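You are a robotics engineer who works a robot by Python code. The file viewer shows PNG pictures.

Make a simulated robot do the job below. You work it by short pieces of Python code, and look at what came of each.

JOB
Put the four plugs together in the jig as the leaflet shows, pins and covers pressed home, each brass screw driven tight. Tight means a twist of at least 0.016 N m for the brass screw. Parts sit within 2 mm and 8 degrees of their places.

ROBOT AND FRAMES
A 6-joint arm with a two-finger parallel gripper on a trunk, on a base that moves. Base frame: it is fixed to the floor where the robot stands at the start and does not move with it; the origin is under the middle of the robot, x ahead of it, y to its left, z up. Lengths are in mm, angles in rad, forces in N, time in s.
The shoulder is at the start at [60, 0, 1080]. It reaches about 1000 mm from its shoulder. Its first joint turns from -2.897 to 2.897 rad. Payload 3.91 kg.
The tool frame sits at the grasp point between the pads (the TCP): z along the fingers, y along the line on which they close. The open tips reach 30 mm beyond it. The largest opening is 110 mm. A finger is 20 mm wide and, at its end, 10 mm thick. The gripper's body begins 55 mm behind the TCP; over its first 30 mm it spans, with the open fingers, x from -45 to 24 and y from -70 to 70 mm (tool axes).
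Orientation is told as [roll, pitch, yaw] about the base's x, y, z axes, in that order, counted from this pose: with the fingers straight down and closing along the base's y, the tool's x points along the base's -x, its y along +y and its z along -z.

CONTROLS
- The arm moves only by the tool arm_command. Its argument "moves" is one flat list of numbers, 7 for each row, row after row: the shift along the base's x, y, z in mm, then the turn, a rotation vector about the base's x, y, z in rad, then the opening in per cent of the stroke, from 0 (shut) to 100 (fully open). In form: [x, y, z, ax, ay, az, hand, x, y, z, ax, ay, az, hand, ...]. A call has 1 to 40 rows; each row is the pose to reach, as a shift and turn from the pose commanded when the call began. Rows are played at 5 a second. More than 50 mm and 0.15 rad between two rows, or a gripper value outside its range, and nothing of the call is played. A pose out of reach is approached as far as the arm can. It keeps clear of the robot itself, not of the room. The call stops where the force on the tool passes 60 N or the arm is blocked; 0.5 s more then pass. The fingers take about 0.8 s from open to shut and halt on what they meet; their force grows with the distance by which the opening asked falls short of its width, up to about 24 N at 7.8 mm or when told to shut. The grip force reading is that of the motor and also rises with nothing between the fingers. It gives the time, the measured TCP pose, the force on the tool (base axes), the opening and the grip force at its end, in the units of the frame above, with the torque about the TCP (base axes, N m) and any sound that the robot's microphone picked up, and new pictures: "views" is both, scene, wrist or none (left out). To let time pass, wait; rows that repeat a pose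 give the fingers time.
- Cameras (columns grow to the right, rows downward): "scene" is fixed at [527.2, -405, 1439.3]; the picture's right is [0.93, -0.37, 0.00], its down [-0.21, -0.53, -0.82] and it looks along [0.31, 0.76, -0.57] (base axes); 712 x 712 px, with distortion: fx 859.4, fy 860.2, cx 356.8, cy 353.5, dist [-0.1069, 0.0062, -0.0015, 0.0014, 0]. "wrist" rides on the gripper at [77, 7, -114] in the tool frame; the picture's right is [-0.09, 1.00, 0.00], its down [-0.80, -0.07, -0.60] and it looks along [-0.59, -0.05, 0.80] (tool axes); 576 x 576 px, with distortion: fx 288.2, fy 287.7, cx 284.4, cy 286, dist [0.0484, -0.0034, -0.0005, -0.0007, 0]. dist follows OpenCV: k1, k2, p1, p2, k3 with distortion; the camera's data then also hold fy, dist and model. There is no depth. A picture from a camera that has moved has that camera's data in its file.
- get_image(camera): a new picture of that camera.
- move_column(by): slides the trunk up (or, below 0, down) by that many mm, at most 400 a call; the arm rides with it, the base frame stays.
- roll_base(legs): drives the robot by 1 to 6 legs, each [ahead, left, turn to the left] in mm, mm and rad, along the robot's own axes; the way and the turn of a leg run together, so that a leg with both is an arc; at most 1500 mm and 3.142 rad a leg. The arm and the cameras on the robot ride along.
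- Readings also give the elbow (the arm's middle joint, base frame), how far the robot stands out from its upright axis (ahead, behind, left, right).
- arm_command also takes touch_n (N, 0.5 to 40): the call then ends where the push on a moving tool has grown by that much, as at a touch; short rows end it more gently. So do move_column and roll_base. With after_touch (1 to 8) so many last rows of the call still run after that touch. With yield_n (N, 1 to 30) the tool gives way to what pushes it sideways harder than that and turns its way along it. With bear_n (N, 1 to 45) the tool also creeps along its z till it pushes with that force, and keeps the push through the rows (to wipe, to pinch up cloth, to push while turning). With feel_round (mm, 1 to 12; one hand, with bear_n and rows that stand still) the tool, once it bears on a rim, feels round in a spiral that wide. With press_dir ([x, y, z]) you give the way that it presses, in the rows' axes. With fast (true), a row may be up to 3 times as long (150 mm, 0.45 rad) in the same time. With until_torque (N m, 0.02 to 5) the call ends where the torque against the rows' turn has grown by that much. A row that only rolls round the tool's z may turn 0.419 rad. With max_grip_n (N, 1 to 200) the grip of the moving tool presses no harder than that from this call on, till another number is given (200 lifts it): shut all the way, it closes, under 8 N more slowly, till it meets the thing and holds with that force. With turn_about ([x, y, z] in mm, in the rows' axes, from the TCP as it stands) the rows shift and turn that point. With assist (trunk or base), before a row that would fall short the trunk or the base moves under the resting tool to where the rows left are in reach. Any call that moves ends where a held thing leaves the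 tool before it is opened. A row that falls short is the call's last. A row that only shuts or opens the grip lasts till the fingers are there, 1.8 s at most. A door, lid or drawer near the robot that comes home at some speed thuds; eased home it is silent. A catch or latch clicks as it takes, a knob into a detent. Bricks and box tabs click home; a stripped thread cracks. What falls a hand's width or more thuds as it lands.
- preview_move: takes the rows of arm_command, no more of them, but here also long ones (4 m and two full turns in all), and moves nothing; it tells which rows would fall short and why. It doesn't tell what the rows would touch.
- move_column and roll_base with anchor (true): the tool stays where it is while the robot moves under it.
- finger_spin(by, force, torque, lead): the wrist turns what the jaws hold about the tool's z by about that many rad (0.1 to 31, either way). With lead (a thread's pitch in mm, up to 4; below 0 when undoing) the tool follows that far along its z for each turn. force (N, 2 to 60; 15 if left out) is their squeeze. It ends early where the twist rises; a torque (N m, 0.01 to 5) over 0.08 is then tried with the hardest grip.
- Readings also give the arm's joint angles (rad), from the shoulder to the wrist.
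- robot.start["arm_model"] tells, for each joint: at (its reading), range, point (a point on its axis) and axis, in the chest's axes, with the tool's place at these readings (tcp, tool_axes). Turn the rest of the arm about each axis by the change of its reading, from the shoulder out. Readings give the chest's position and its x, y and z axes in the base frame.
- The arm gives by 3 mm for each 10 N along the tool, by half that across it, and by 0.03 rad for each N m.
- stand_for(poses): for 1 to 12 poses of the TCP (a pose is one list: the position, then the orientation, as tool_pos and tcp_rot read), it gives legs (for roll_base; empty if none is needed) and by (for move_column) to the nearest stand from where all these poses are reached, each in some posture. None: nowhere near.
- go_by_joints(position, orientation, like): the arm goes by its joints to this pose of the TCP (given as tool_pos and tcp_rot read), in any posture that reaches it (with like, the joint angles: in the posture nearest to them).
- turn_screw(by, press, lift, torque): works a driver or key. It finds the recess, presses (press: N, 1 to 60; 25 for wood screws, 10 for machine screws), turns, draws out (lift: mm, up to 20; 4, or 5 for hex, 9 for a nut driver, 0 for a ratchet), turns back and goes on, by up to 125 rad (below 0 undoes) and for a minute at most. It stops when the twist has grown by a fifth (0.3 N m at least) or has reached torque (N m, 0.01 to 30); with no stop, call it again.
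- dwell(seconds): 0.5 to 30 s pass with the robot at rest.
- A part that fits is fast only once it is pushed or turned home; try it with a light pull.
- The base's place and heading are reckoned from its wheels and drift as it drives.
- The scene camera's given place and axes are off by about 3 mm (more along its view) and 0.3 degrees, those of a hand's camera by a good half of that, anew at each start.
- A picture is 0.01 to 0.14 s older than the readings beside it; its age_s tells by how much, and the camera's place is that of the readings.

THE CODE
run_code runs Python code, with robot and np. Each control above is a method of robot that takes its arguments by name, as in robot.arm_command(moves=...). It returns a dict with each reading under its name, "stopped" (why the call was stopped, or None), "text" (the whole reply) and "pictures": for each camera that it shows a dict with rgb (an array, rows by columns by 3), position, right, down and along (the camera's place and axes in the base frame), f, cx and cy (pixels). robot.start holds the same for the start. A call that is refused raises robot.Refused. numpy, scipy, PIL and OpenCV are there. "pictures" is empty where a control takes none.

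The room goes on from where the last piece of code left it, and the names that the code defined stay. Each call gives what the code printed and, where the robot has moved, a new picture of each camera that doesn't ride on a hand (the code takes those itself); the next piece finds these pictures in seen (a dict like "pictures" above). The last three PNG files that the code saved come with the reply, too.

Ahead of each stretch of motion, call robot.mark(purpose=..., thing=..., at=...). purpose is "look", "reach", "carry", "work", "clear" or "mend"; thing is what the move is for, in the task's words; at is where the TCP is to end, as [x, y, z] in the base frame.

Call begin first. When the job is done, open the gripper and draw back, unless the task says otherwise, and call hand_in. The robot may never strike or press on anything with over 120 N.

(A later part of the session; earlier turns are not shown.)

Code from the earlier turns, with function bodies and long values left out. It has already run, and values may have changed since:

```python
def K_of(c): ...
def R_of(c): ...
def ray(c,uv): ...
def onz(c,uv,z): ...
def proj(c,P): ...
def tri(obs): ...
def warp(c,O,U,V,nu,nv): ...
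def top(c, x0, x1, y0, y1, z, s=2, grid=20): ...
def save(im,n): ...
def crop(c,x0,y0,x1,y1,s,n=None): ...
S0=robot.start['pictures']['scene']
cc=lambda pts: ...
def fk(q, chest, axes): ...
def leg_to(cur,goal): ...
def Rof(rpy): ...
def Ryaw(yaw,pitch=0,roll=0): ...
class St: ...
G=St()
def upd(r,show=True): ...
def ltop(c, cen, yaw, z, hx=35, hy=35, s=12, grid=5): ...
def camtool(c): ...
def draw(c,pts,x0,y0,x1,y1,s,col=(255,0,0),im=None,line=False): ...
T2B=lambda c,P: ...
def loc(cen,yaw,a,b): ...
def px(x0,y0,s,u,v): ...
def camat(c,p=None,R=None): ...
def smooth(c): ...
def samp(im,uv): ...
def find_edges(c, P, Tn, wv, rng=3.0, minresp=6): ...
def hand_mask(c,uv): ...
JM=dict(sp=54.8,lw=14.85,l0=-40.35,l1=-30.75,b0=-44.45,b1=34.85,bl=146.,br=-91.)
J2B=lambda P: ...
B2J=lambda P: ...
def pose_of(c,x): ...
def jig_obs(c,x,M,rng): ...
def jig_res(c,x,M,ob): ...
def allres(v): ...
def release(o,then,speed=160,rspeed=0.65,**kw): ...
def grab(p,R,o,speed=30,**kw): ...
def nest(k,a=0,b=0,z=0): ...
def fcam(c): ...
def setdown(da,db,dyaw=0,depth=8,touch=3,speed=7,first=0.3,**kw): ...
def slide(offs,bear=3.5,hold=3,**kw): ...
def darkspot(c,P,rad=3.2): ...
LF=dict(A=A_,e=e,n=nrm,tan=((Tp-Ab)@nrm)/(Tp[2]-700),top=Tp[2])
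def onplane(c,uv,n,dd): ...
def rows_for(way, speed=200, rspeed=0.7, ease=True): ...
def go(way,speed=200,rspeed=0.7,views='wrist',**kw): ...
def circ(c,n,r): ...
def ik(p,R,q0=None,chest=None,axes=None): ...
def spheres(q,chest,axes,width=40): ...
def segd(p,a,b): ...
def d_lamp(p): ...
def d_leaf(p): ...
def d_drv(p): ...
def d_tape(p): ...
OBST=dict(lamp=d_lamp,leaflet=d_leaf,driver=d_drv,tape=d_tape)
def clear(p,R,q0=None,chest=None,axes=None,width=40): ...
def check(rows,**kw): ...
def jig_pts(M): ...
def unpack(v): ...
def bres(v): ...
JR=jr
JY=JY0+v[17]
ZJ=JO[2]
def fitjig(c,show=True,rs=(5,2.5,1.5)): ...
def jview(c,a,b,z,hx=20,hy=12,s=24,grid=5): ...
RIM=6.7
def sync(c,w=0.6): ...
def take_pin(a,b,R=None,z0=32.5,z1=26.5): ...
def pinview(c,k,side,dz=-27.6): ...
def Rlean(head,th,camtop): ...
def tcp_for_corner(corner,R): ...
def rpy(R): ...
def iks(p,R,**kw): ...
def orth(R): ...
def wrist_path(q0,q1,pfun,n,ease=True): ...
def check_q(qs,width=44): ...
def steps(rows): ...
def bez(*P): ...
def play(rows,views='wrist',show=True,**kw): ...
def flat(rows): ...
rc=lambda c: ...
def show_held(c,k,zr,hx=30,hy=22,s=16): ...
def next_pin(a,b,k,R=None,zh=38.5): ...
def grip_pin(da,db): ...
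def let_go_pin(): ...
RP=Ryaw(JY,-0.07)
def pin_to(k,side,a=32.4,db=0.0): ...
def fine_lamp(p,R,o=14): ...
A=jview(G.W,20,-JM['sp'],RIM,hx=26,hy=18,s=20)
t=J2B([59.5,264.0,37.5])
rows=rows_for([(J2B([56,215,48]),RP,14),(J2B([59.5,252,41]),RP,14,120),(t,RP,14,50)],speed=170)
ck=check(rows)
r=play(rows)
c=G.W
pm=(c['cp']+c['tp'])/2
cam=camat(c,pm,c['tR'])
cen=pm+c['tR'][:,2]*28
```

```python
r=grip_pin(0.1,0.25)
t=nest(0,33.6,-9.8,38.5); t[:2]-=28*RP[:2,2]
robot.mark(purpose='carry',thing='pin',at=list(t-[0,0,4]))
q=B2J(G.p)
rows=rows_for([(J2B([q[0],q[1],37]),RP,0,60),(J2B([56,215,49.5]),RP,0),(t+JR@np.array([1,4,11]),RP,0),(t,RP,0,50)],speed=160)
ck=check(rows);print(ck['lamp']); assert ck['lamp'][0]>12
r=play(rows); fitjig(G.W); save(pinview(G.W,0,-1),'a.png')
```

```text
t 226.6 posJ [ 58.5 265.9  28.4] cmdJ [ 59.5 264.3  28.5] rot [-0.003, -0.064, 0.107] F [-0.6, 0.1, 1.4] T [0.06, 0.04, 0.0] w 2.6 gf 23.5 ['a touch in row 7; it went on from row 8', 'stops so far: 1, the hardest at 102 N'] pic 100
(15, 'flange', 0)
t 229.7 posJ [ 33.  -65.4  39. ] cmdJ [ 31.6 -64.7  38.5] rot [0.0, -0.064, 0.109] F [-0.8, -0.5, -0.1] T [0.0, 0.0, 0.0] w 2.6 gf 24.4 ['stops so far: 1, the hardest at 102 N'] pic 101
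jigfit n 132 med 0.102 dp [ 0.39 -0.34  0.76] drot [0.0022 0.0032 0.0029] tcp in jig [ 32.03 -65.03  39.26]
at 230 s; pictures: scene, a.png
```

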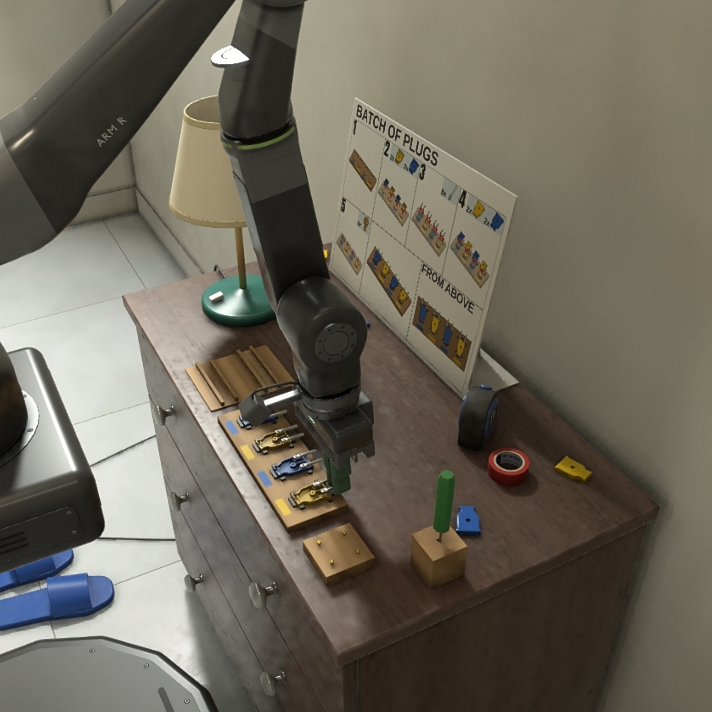

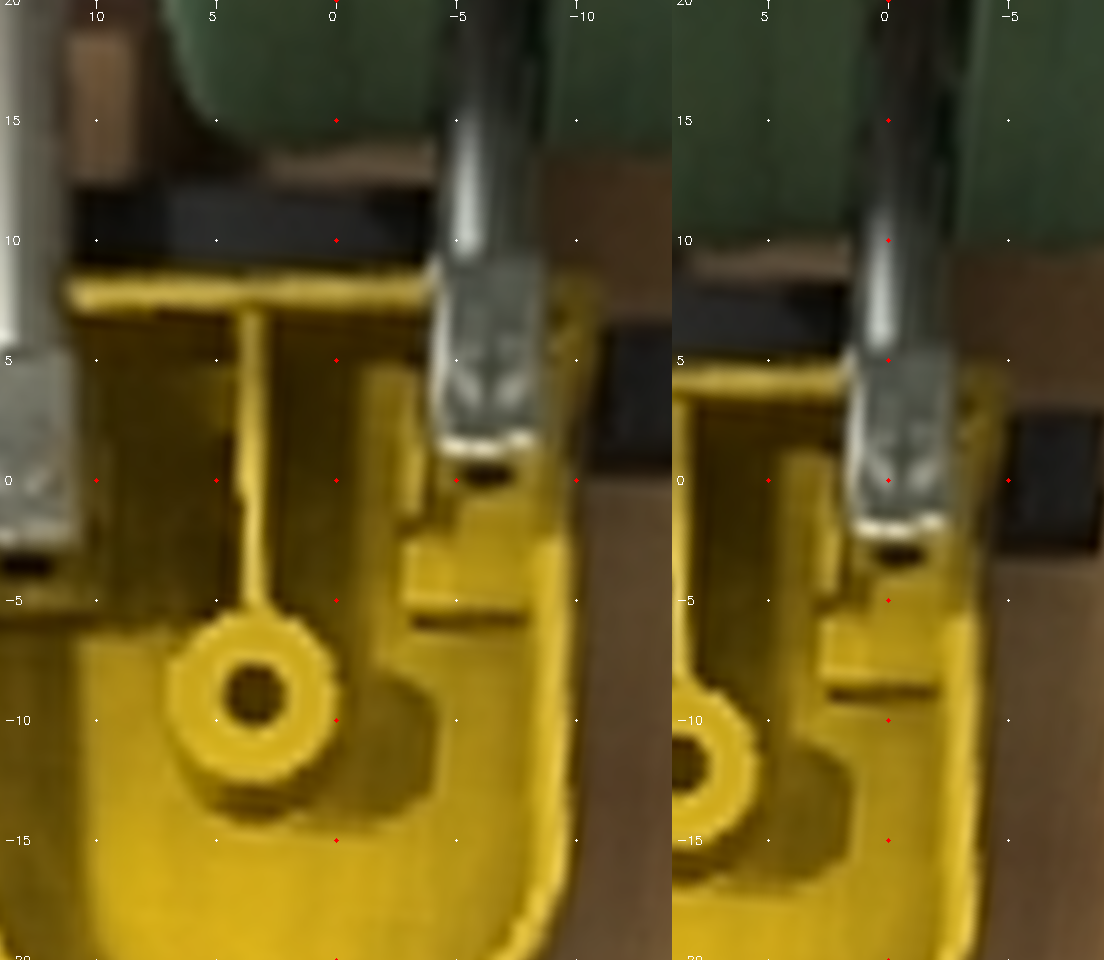

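```python
robot.mark(purpose='work',thing='pin',at=list(nest(0,30.6,-9.9,34.3)))
r=setdown(-1.05,-0.1,depth=7.5)
print(r.get('heard'))
save(pinview(G.W,0,-1),'a.png')
```

```text
t 231.9 posJ [ 30.2 -64.8  33.9] cmdJ [ 30.6 -64.8  33.9] rot [0.0, -0.064, 0.109] F [-0.3, -1.0, -0.5] T [-0.02, -0.03, -0.06] w 2.6 gf 24.1 ['heard: snap', 'stops so far: 1, the hardest at 102 N', 'stopped in row 8: the force on the tool changed by as much as was aske'] pic 102
jigfit n 127 med 0.091 dp [-0.19 -0.15  0.62] drot [0.0025 0.0029 0.0025] tcp in jig [ 30.4  -64.94  34.53]
snap
at 232 s; pictures: scene, a.png
```

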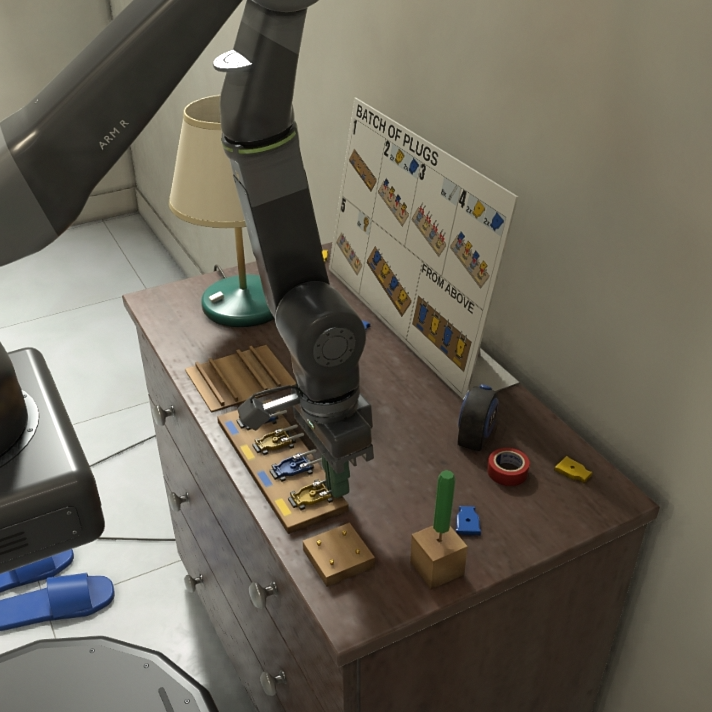

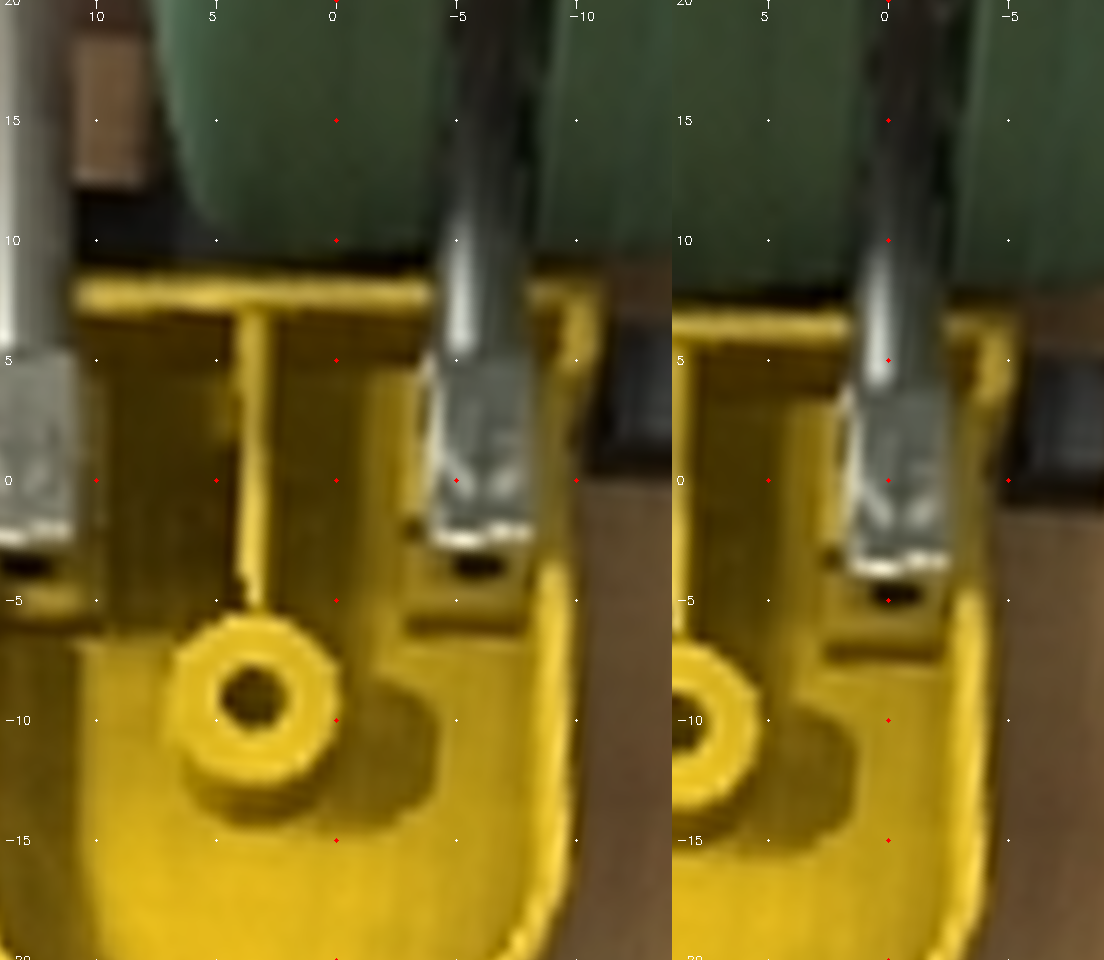

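```python
sc=[robot.get_image(camera='scene')['pictures']['scene'] for i in range(6)]
S=dict(sc[0]); S['rgb']=np.mean([s['rgb'] for s in sc],0).round().astype(np.uint8)
print({k:v for k,v in S.items() if k!='rgb'}); print({k:v for k,v in S0.items() if k!='rgb'})
ims=[ltop(S0 if i in(1,3) else S,np.array([x,y,0]),0,706,hx=40,hy=40,s=6) for i,(x,y) in enumerate([(910,200),(944,634),(1076,229),(972,875)])]
save(np.vstack([np.hstack(ims[:2]),np.hstack(ims[2:])]),'a.png')
crop(S0,320,90,530,400,4,'b.png');
```

```text
{'position': array([ 527.2, -405. , 1439.3]), 'right': array([ 0.9273, -0.3742,  0.    ]), 'down': array([-0.2149, -0.5324, -0.8188]), 'along': array([ 0.3064,  0.7593, -0.5741]), 'f': 859.4, 'cx': 356.8, 'cy': 353.5, 'fy': 860.2, 'dist': array([-0.1069,  0.0062, -0.0015,  0.0014,  0.    ]), 'model': 'radial', 'age_s': 0.113}
{'position': array([ 527.2, -405. , 1439.3]), 'right': array([ 0.9273, -0.3742,  0.    ]), 'down': array([-0.2149, -0.5324, -0.8188]), 'along': array([ 0.3064,  0.7593, -0.5741]), 'f': 859.4, 'cx': 356.8, 'cy': 353.5, 'fy': 860.2, 'dist': array([-0.1069,  0.0062, -0.0015,  0.0014,  0.    ]), 'model': 'radial', 'age_s': 0.106}
at 232 s; pictures: a.png, b.png
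```

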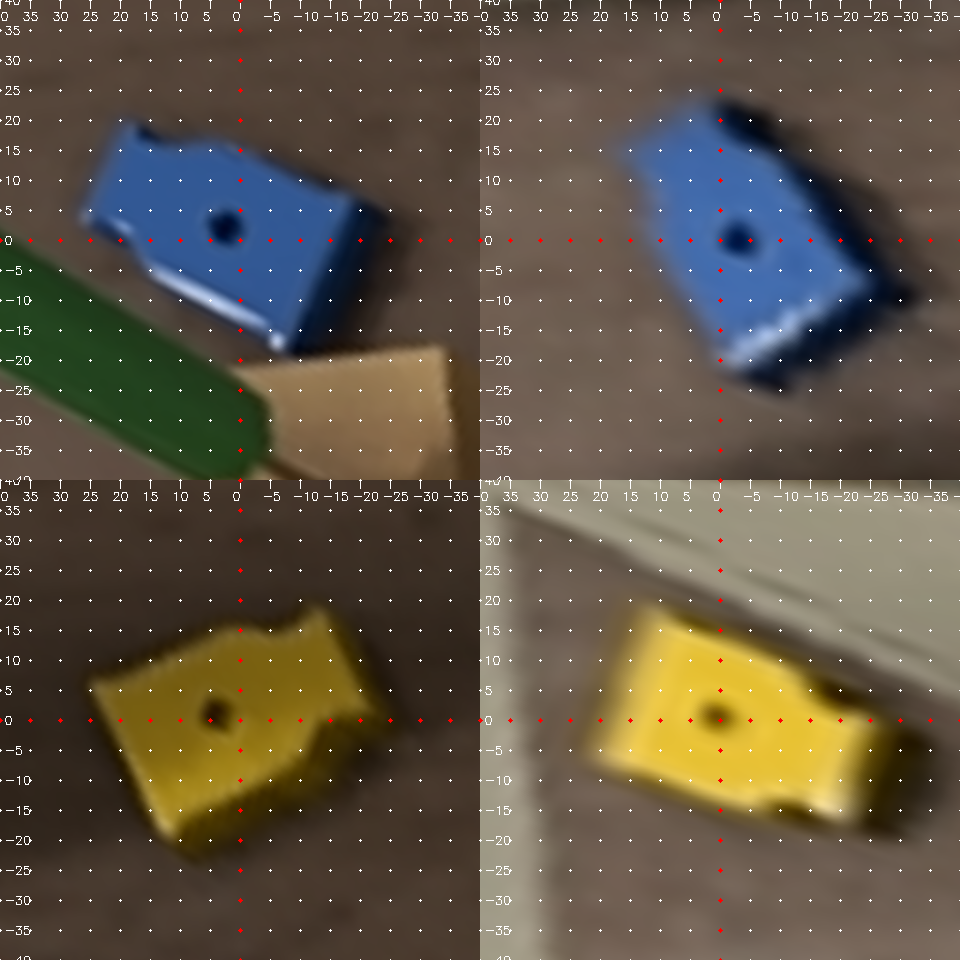

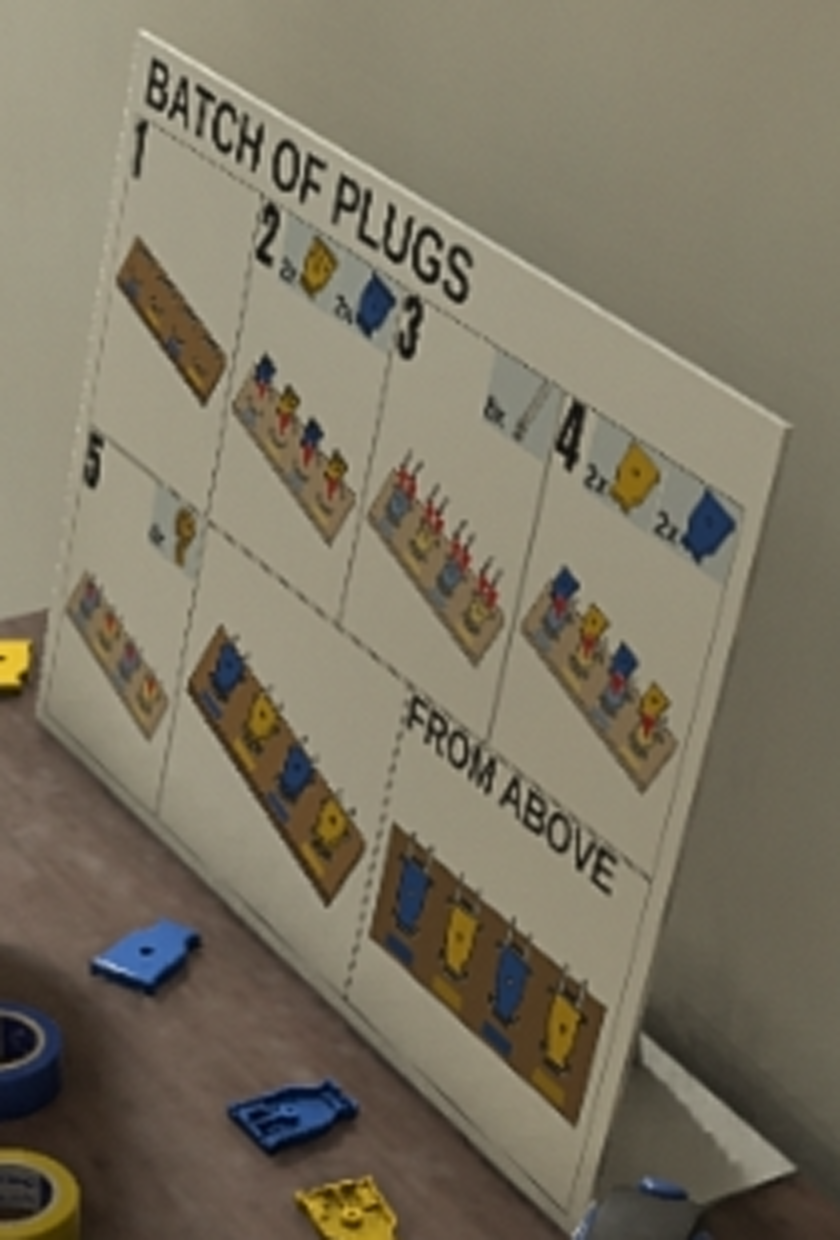

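```python
crop(G.W,0,0,576,576,2,'w.png')
crop(S,280,380,660,620,4,'b.png')
for i,c in enumerate(G.pics[:30]): print(i,np.round(c['tp']),np.round(rpy(c['tR']),2))
```

```text
0 [835. 331. 774.] [-0.01  0.   -0.12]
1 [833. 328. 738.] [-0.    0.   -0.15]
2 [833. 330. 729.] [-0.    0.   -0.15]
3 [841. 276. 743.] [-0.    0.   -0.42]
4 [843. 276. 731.] [-0.    0.   -0.42]
5 [743. 355. 755.] [0.   0.   0.11]
6 [743. 356. 748.] [0.   0.   0.11]
7 [743. 358. 743.] [0.  0.  0.1]
8 [743. 356. 762.] [0.  0.  0.1]
9 [901. 279. 743.] [0.   0.   0.25]
10 [902. 281. 730.] [0.   0.   0.25]
11 [748. 304. 750.] [-0.   0.   0.1]
12 [749. 301. 746.] [-0.   0.   0.1]
13 [750. 302. 744.] [-0.  -0.   0.1]
14 [748. 303. 766.] [-0.   0.   0.1]
15 [945. 444. 742.] [ 0.   -0.    1.53]
16 [944. 449. 731.] [-0.    0.    1.53]
17 [737. 411. 751.] [-0.   0.   0.1]
18 [740. 413. 747.] [-0.   0.   0.1]
19 [740. 412. 742.] [-0.   0.   0.1]
20 [738. 411. 765.] [-0.    0.    0.09]
21 [948. 516. 744.] [-0.   -0.    0.12]
22 [950. 512. 731.] [-0.01  0.    0.14]
23 [732. 467. 750.] [ 0.   -0.   -3.03]
24 [731. 464. 744.] [-0.   -0.   -3.04]
25 [730. 466. 763.] [ 0.   -0.   -3.03]
26 [713. 535. 752.] [0.   0.   0.11]
27 [717. 536. 742.] [-0.    0.01  0.11]
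28 [761. 479. 752.] [-0.    0.    0.11]
29 [760. 480. 748.] [-0.    0.    0.11]
at 232 s; pictures: w.png, b.png
```

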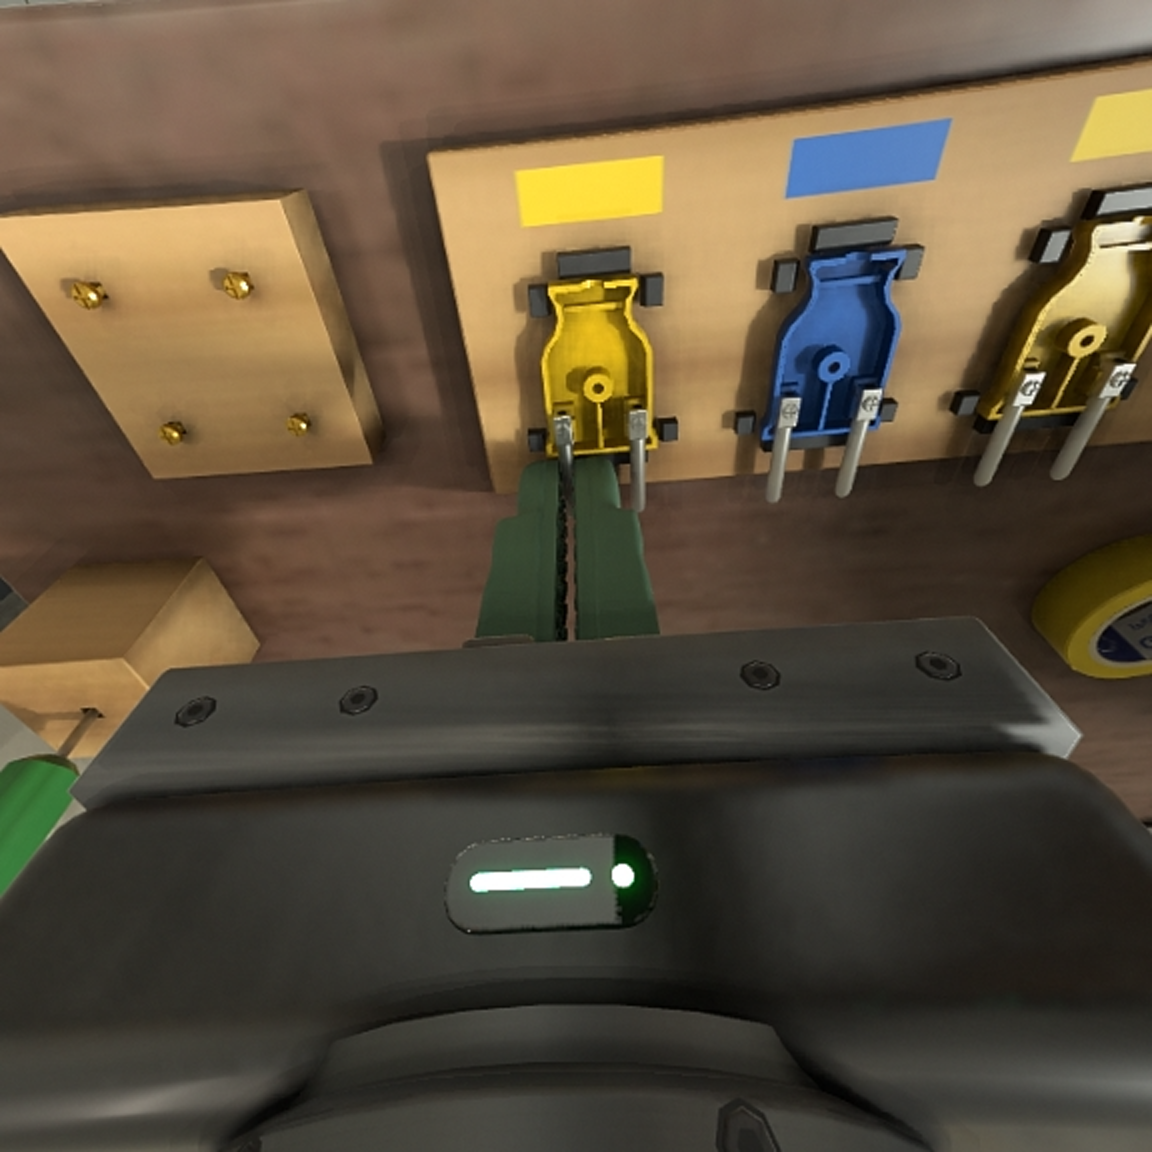

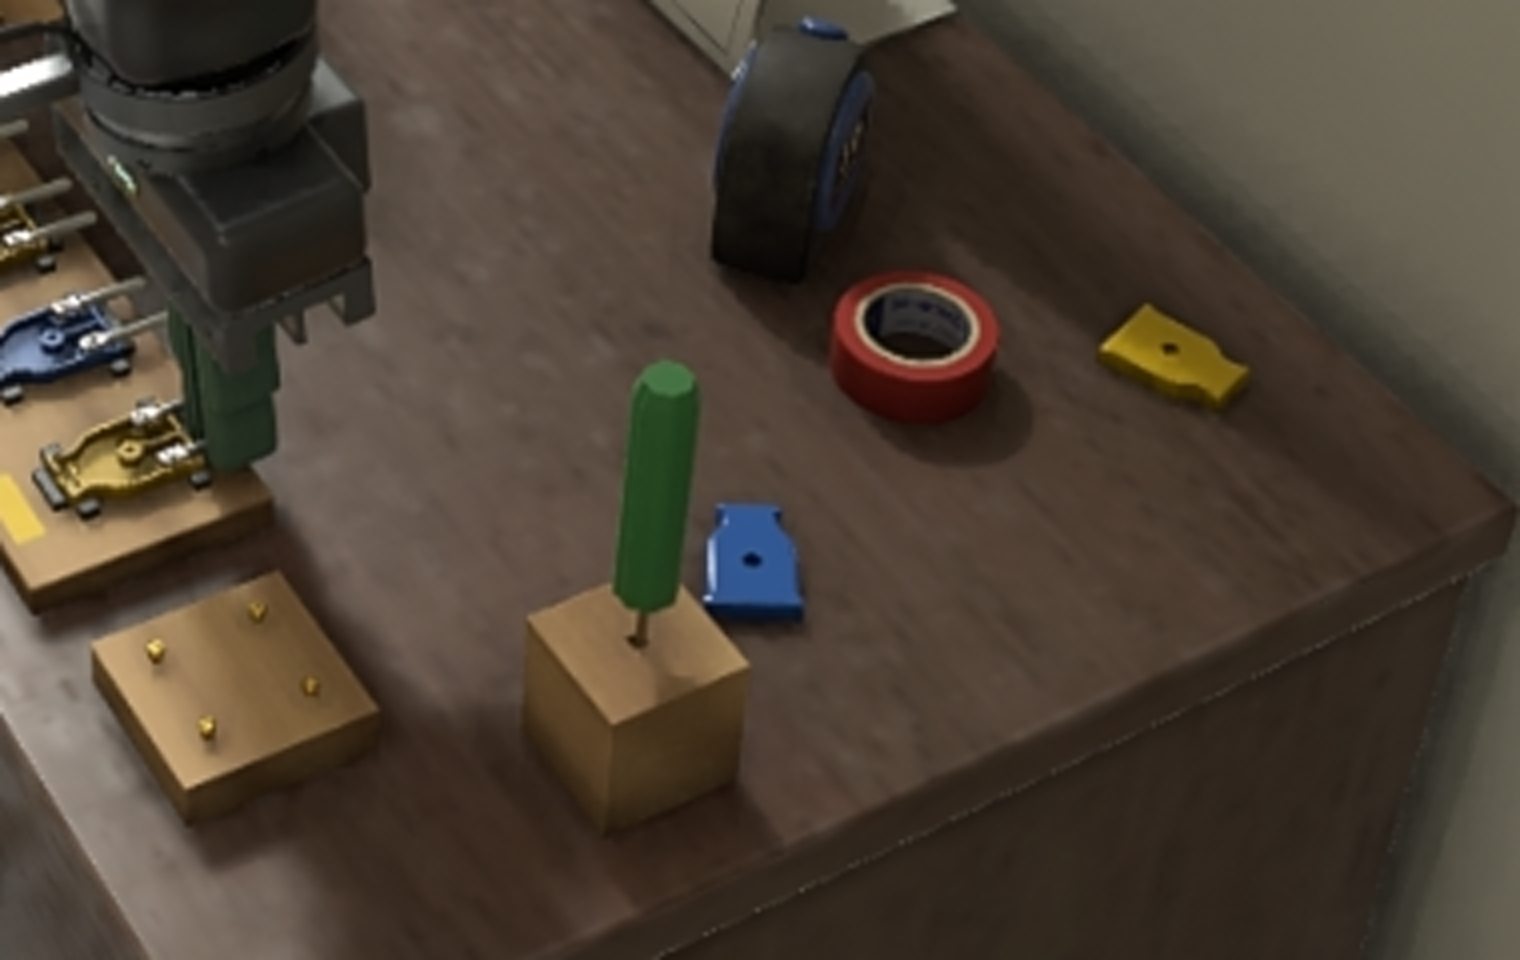

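```python
print(JM)
Wc=fcam(G.W)
w2=lambda u,v:((u+.5)/2-.5,(v+.5)/2-.5)
s4=lambda u,v:(280+(u+.5)/4-.5,380+(v+.5)/4-.5)
known=[(onz(Wc,w2(428,155),ZJ),s4(32,589)),(onz(Wc,w2(497,491),ZJ),s4(272,494)),(onz(Wc,w2(598,387),ZJ+RIM),s4(130,453)),(onz(Wc,w2(833,366),ZJ+RIM),s4(54,342)),
       (onz(Wc,w2(80,562),700.5),s4(608,828)),(onz(Wc,w2(204,559),700.5),s4(524,722))]
for P,uv in known: print(P.round(1),(onz(S,uv,P[2])-P).round(1))
```

```text
{'sp': np.float64(54.88947597616337), 'lw': np.float64(14.755346967515523), 'l0': np.float64(-40.395710666562856), 'l1': np.float64(-30.820370318108417), 'b0': np.float64(-44.5172819155695), 'b1': np.float64(34.798711328665085), 'bl': np.float64(141.8278077726279), 'br': np.float64(-86.80648670941524)}
[706.4 265.6 712.8] [ 5.  -1.6 -0. ]
[784.  274.5 712.8] [ 5.5 -0.4  0. ]
[749.6 301.6 719.5] [ 4.6 -2.1  0. ]
[743.8 357.  719.5] [ 5.  -2.9  0. ]
[823.3 132.9 700.5] [ 8.4 -0.4  0. ]
[821.2 173.  700.5] [5.2 2.5 0. ]
at 232 s; pictures: none, as the robot has not moved
```

```python
SD=np.array([-5,1.6,0])
def scam(c): d=dict(c); d['position']=np.array(c['position'])+SD; return d
Sc=scam(S)
for nm,a,b in [('s nl',(237,285),(156,650)),('s nr',(88,294),(207,727)),('s fl',(298,424),(257,610)),('s fr',(173,433),(311,685)),('blk nl',(281,197),(93,645)),('blk fl',(372,463),(277,573)),('blk fr',(155,478),(379,710)),
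   ('dblk top nl',(127,657),(527,618)),('dblk bot nl',(204,559),(524,722)),('dblk bot nr',(80,562),(608,828)),('hole',(92,713),(637,640)),('handle bottom',(50,775),(647,598))]:
    P,e=tri([(Wc,w2(*a)),(Sc,s4(*b))]); print(nm,P.round(1),B2J(P).round(1),e)
for z in (835,845,855): print(z,onz(Sc,s4(667,378),z).round(1))
for u in[(614,722),(749,663),(527,618)]: print(onz(Sc,s4(*u),745).round(1))
# chest back edge and wall
print([onz(Sc,s4(*u),700.5).round(0) for u in[(1515,505),(960,10)]])
```

```text
s nl [729.3 223.8 720.4] [ -25.9 -130.6    7.7] [array([-0. , -0.1]), array([ 0., -0.])]
s nr [732.7 192.4 720.2] [ -25.9 -162.1    7.4] [array([-0., -0.]), array([-0., -0.])]
s fl [760.8 227.3 720.5] [   5.8 -130.5    7.7] [array([0.1, 0.3]), array([-0.1,  0.1])]
s fr [764.5 195.9 720.1] [   6.1 -162.     7.3] [array([0.1, 0.3]), array([-0.1,  0.1])]
blk nl [714.4 235.9 716. ] [ -39.4 -116.9    3.2] [array([0.1, 1.1]), array([-0.3,  0.1])]
blk fl [772.9 241.9 716.9] [  19.5 -117.2    4.1] [array([-0.1, -0.5]), array([ 0.2, -0.2])]
blk fr [779.7 183.4 716.7] [  19.9 -176.1    3.9] [array([0. , 0.1]), array([-0.,  0.])]
dblk top nl [819.2 174.6 746. ] [  58.2 -189.1   33.3] [array([0.1, 0.2]), array([-0.1,  0.1])]
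dblk bot nl [819.8 174.8 703. ] [  58.9 -189.    -9.8] [array([0.3, 0.8]), array([-0.4,  0.4])]
dblk bot nr [824.9 132.9 700.9] [  59.4 -231.2  -11.9] [array([0.8, 2.3]), array([-1.,  1.])]
hole [842.7 155.1 747.2] [  79.5 -211.    34.5] [array([0.1, 0.2]), array([-0.1,  0.1])]
handle bottom [844.5 154.  765.1] [  81.2 -212.3   52.3] [array([-0.5, -1.4]), array([ 0.4, -0.7])]
835 [849.3 162.2 835. ]
845 [843.9 152.9 845. ]
855 [838.4 143.5 855. ]
[825.4 133.2 745. ]
[868.  138.1 745. ]
[819.7 175.6 745. ]
[array([1135.,  139.,  700.]), array([1106.,  420.,  700.])]
at 232 s; pictures: none, as the robot has not moved
```

```python
def d_drv(p): return min(segd(p,[843,154,745],[844,154,838])-11, segd(p,[843.5,156,700],[843.5,156,722])-31)
OBST['driver']=d_drv
def gam(im,g=0.6): return (255*(im/255.)**g).astype(np.uint8)
save(gam(crop(S0,0,100,260,480,4)),'a.png'); save(gam(crop(S,500,440,712,712,4)),'b.png')
```

```text
at 232 s; pictures: a.png, b.png
```

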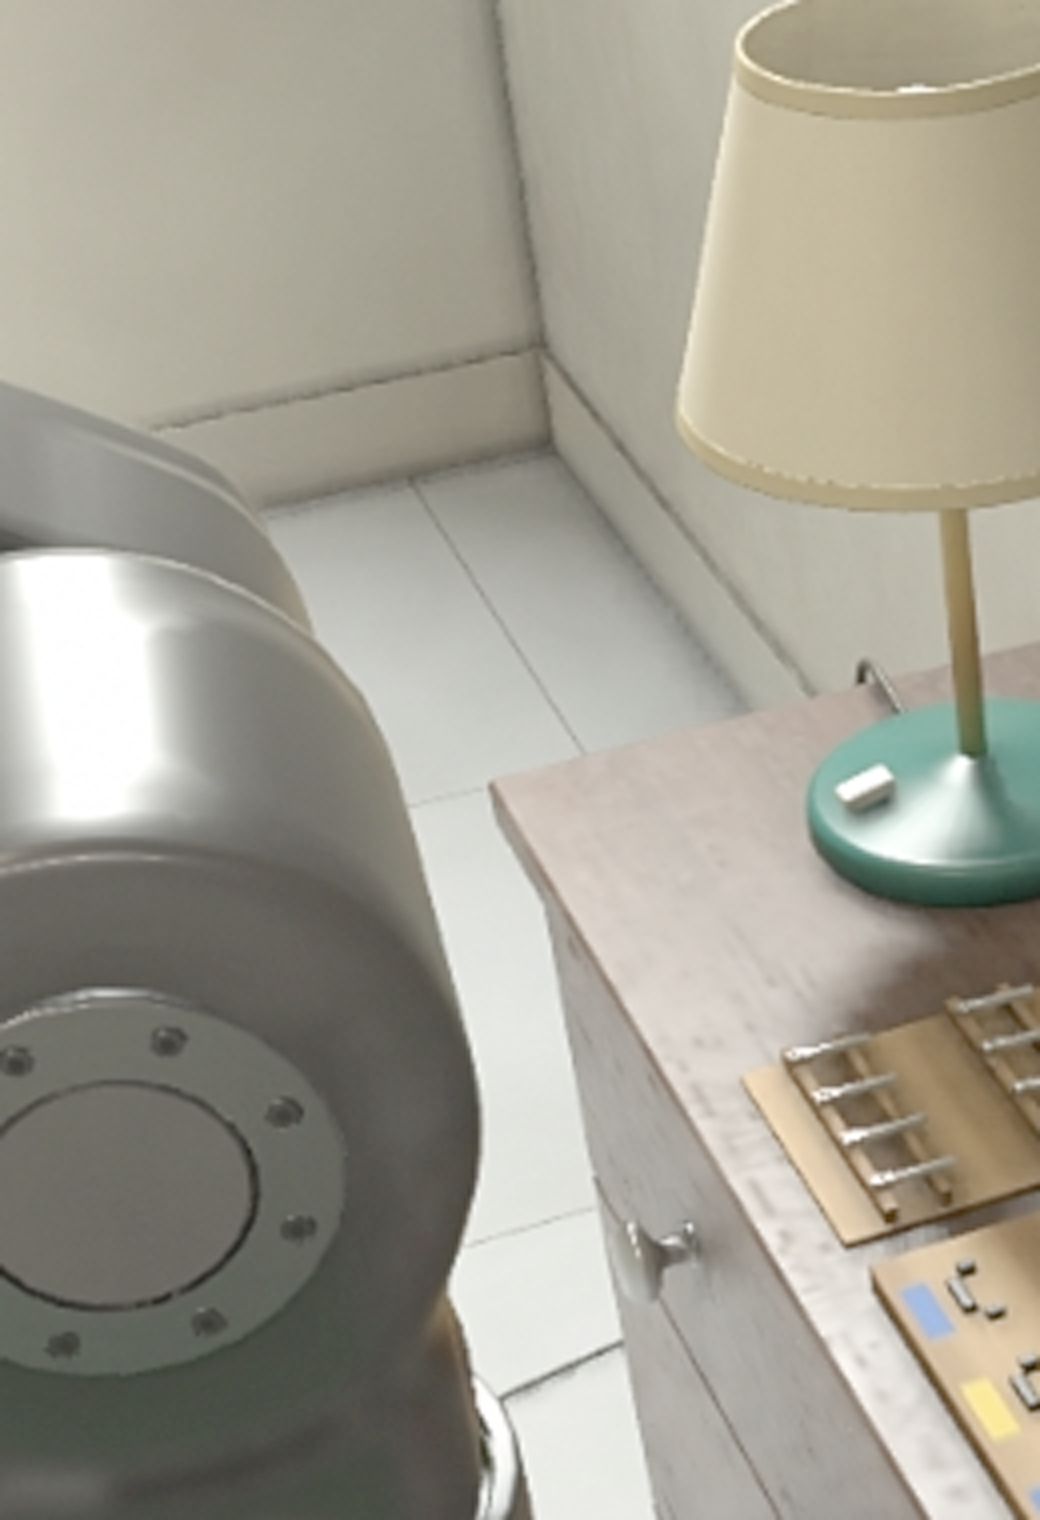

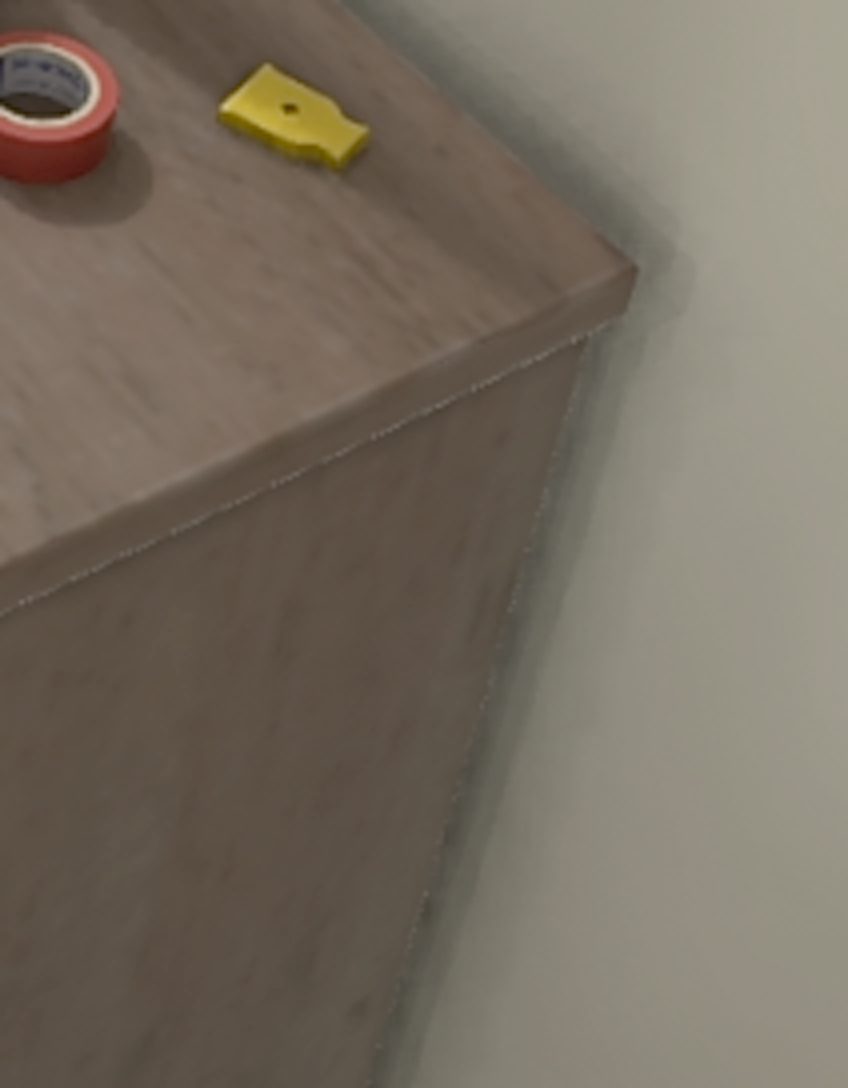

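```python
S0c=scam(S0)
for u in[(553,447),(750,712),(650,580)]:
    P=onz(S0c,px(0,100,4,*u),0); print(P.round(0),B2J(P).round(0))
for u in[(637,268),(340,3)]:
    P=onz(Sc,px(500,440,4,*u),700.5); print(P.round(0),B2J(P).round(0))
print(B2J([1072,235,706]).round(1),B2J([967.5,877,706]).round(1),B2J([939,633,706]).round(1),B2J([907,204,706]).round(1), B2J(LF['A']),LF)
im=gam(crop(S,0,400,260,712,4)); save(im,'a.png')
```

```text
[ 863. 2703.    0.] [ 373. 2320. -713.]
[ 928. 2124.    0.] [ 376. 1737. -713.]
[ 896. 2393.    0.] [ 373. 2008. -713.]
[1134.  138.  700.] [ 368. -260.  -12.]
[1120.  276.  700.] [ 368. -120.  -12.]
[ 316.  -156.3   -6.8] [281.2 493.3  -6.8] [226.6 253.7  -6.8] [ 148.7 -169.3   -6.8] [279.14592629  18.94040106 -12.28722042] {'A': array([1016.47148713,  405.21413446,  700.5       ]), 'e': array([-0.10471425,  0.99450235,  0.        ]), 'n': array([0.99450235, 0.10471425, 0.        ]), 'tan': np.float64(0.17928795261128283), 'top': np.float64(996.0236418621614)}
at 232 s; pictures: a.png
```

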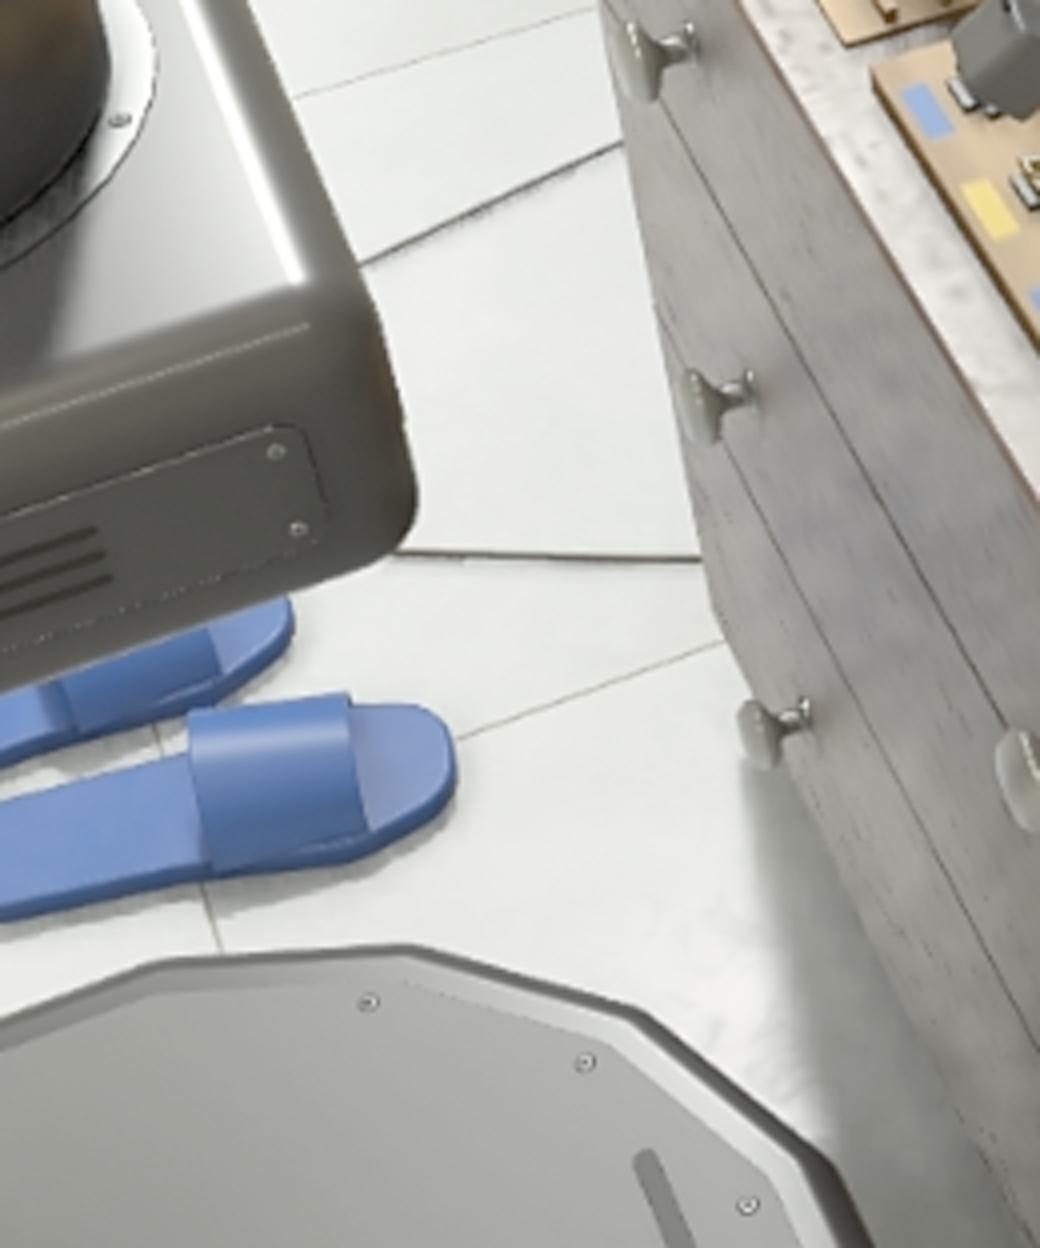

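```python
OBST['wall']=lambda p:370-B2J(p)[0]
B1=np.array([907,204.]); yB1=-2.03
p0,R0_,o0=G.p.copy(),G.R.copy(),G.o
G.p=G.p+[0,0,14]
hv=np.r_[loc(B1,yB1,-3,0),760]
rows=rows_for([(np.array([850,275,778.]),Ryaw(-0.95),40),(hv,Ryaw(yB1),40)],speed=200,rspeed=0.72)
print(len(rows),check(rows)); 
for r_ in rows[::2]: print(np.round(r_[0]),np.round(clear(r_[0],r_[1])[1],2))
print(clear(np.r_[loc(B1,yB1,-1,0),731],Ryaw(yB1)))
G.p=p0
```

```text
16 {'lamp': (286, 'forearm', 0), 'leaflet': (136, 'camera', 14), 'driver': (18, 'box', 14), 'tape': (68, 'finger', 9), 'wall': (147, 'camera', 15)}
[783. 294. 762.] [0.06 1.07 0.   1.86 0.01 0.14 0.02]
[802. 288. 767.] [ 0.07  1.07  0.    1.81 -0.03  0.22  0.32]
[822. 283. 771.] [ 0.08  1.07  0.    1.74 -0.02  0.31  0.59]
[841. 278. 776.] [ 0.1   1.07  0.    1.67 -0.01  0.4   0.84]
[858. 265. 775.] [ 0.13  1.08  0.    1.6  -0.    0.45  1.09]
[874. 247. 771.] [ 0.16  1.11  0.    1.54 -0.    0.49  1.34]
[889. 229. 766.] [ 0.2   1.14  0.    1.48 -0.    0.53  1.59]
[904. 211. 761.] [0.23 1.16 0.   1.41 0.   0.57 1.84]
({'lamp': (377, 'forearm'), 'leaflet': (135, 'camera'), 'driver': (17, 'box'), 'tape': (73, 'camera'), 'wall': (148, 'camera')}, array([2.40888780e-01, 1.23118984e+00, 0.00000000e+00, 1.37095972e+00,
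       3.12469078e-05, 5.38857294e-01, 1.90447562e+00]), np.float64(1.1368683772161603e-13))
at 232 s; pictures: none, as the robot has not moved
```

```python
let_go_pin(); A=jview(G.W,15,-JM['sp']/2,RIM,hx=30,hy=48,s=12); save(A,'b.png')
robot.mark(purpose='reach',thing='blue cover',at=[907,205,731])
hv=np.r_[loc(B1,yB1,-3,0),752]
rows=rows_for([(np.array([850,275,778.]),Ryaw(-0.95),40),(hv,Ryaw(yB1),40)],speed=200,rspeed=0.72); print(check(rows),steps(rows))
r=play(rows)
def coverview(c,yaw,zs=(706.8,),hx=32,hy=26,s=14):
    pm=(c['cp']+c['tp'])/2; cam=camat(c,pm,c['tR']); cen=pm+c['tR'][:,2]*28
    return np.hstack([ltop(cam,cen,yaw,z,hx=hx,hy=hy,s=s) for z in zs])
save(coverview(G.W,yB1,(700.5,706.8)),'a.png'); crop(G.W,0,0,576,576,2,'w.png');
```

```text
t 233.1 posJ [ 31.2 -65.1  49.1] cmdJ [ 31.2 -64.8  47.9] rot [0.0, -0.064, 0.109] F [-1.9, 0.3, -0.1] T [0.02, -0.01, -0.01] w 7.1 gf 0.1 ['stops so far: 1, the hardest at 102 N'] pic 103
jigfit n 139 med 0.09 dp [-0.67 -0.37  0.74] drot [0.0019 0.0037 0.0019] tcp in jig [ 30.53 -65.16  48.65]
{'lamp': (286, 'forearm', 0), 'leaflet': (135, 'camera', 14), 'driver': (18, 'box', 14), 'tape': (67, 'finger', 9), 'wall': (147, 'camera', 15)} (np.float64(12.4), np.float64(0.143))
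t 237.1 posJ [ 151.6 -167.4   37.9] cmdJ [ 150.3 -166.8   39.2] rot [-0.002, 0.006, -2.031] F [-0.9, 0.7, 0.5] T [0.0, 0.02, 0.01] w 40.6 gf 0.0 ['stops so far: 1, the hardest at 102 N'] pic 104
at 237 s; pictures: scene, b.png, a.png, w.png
```

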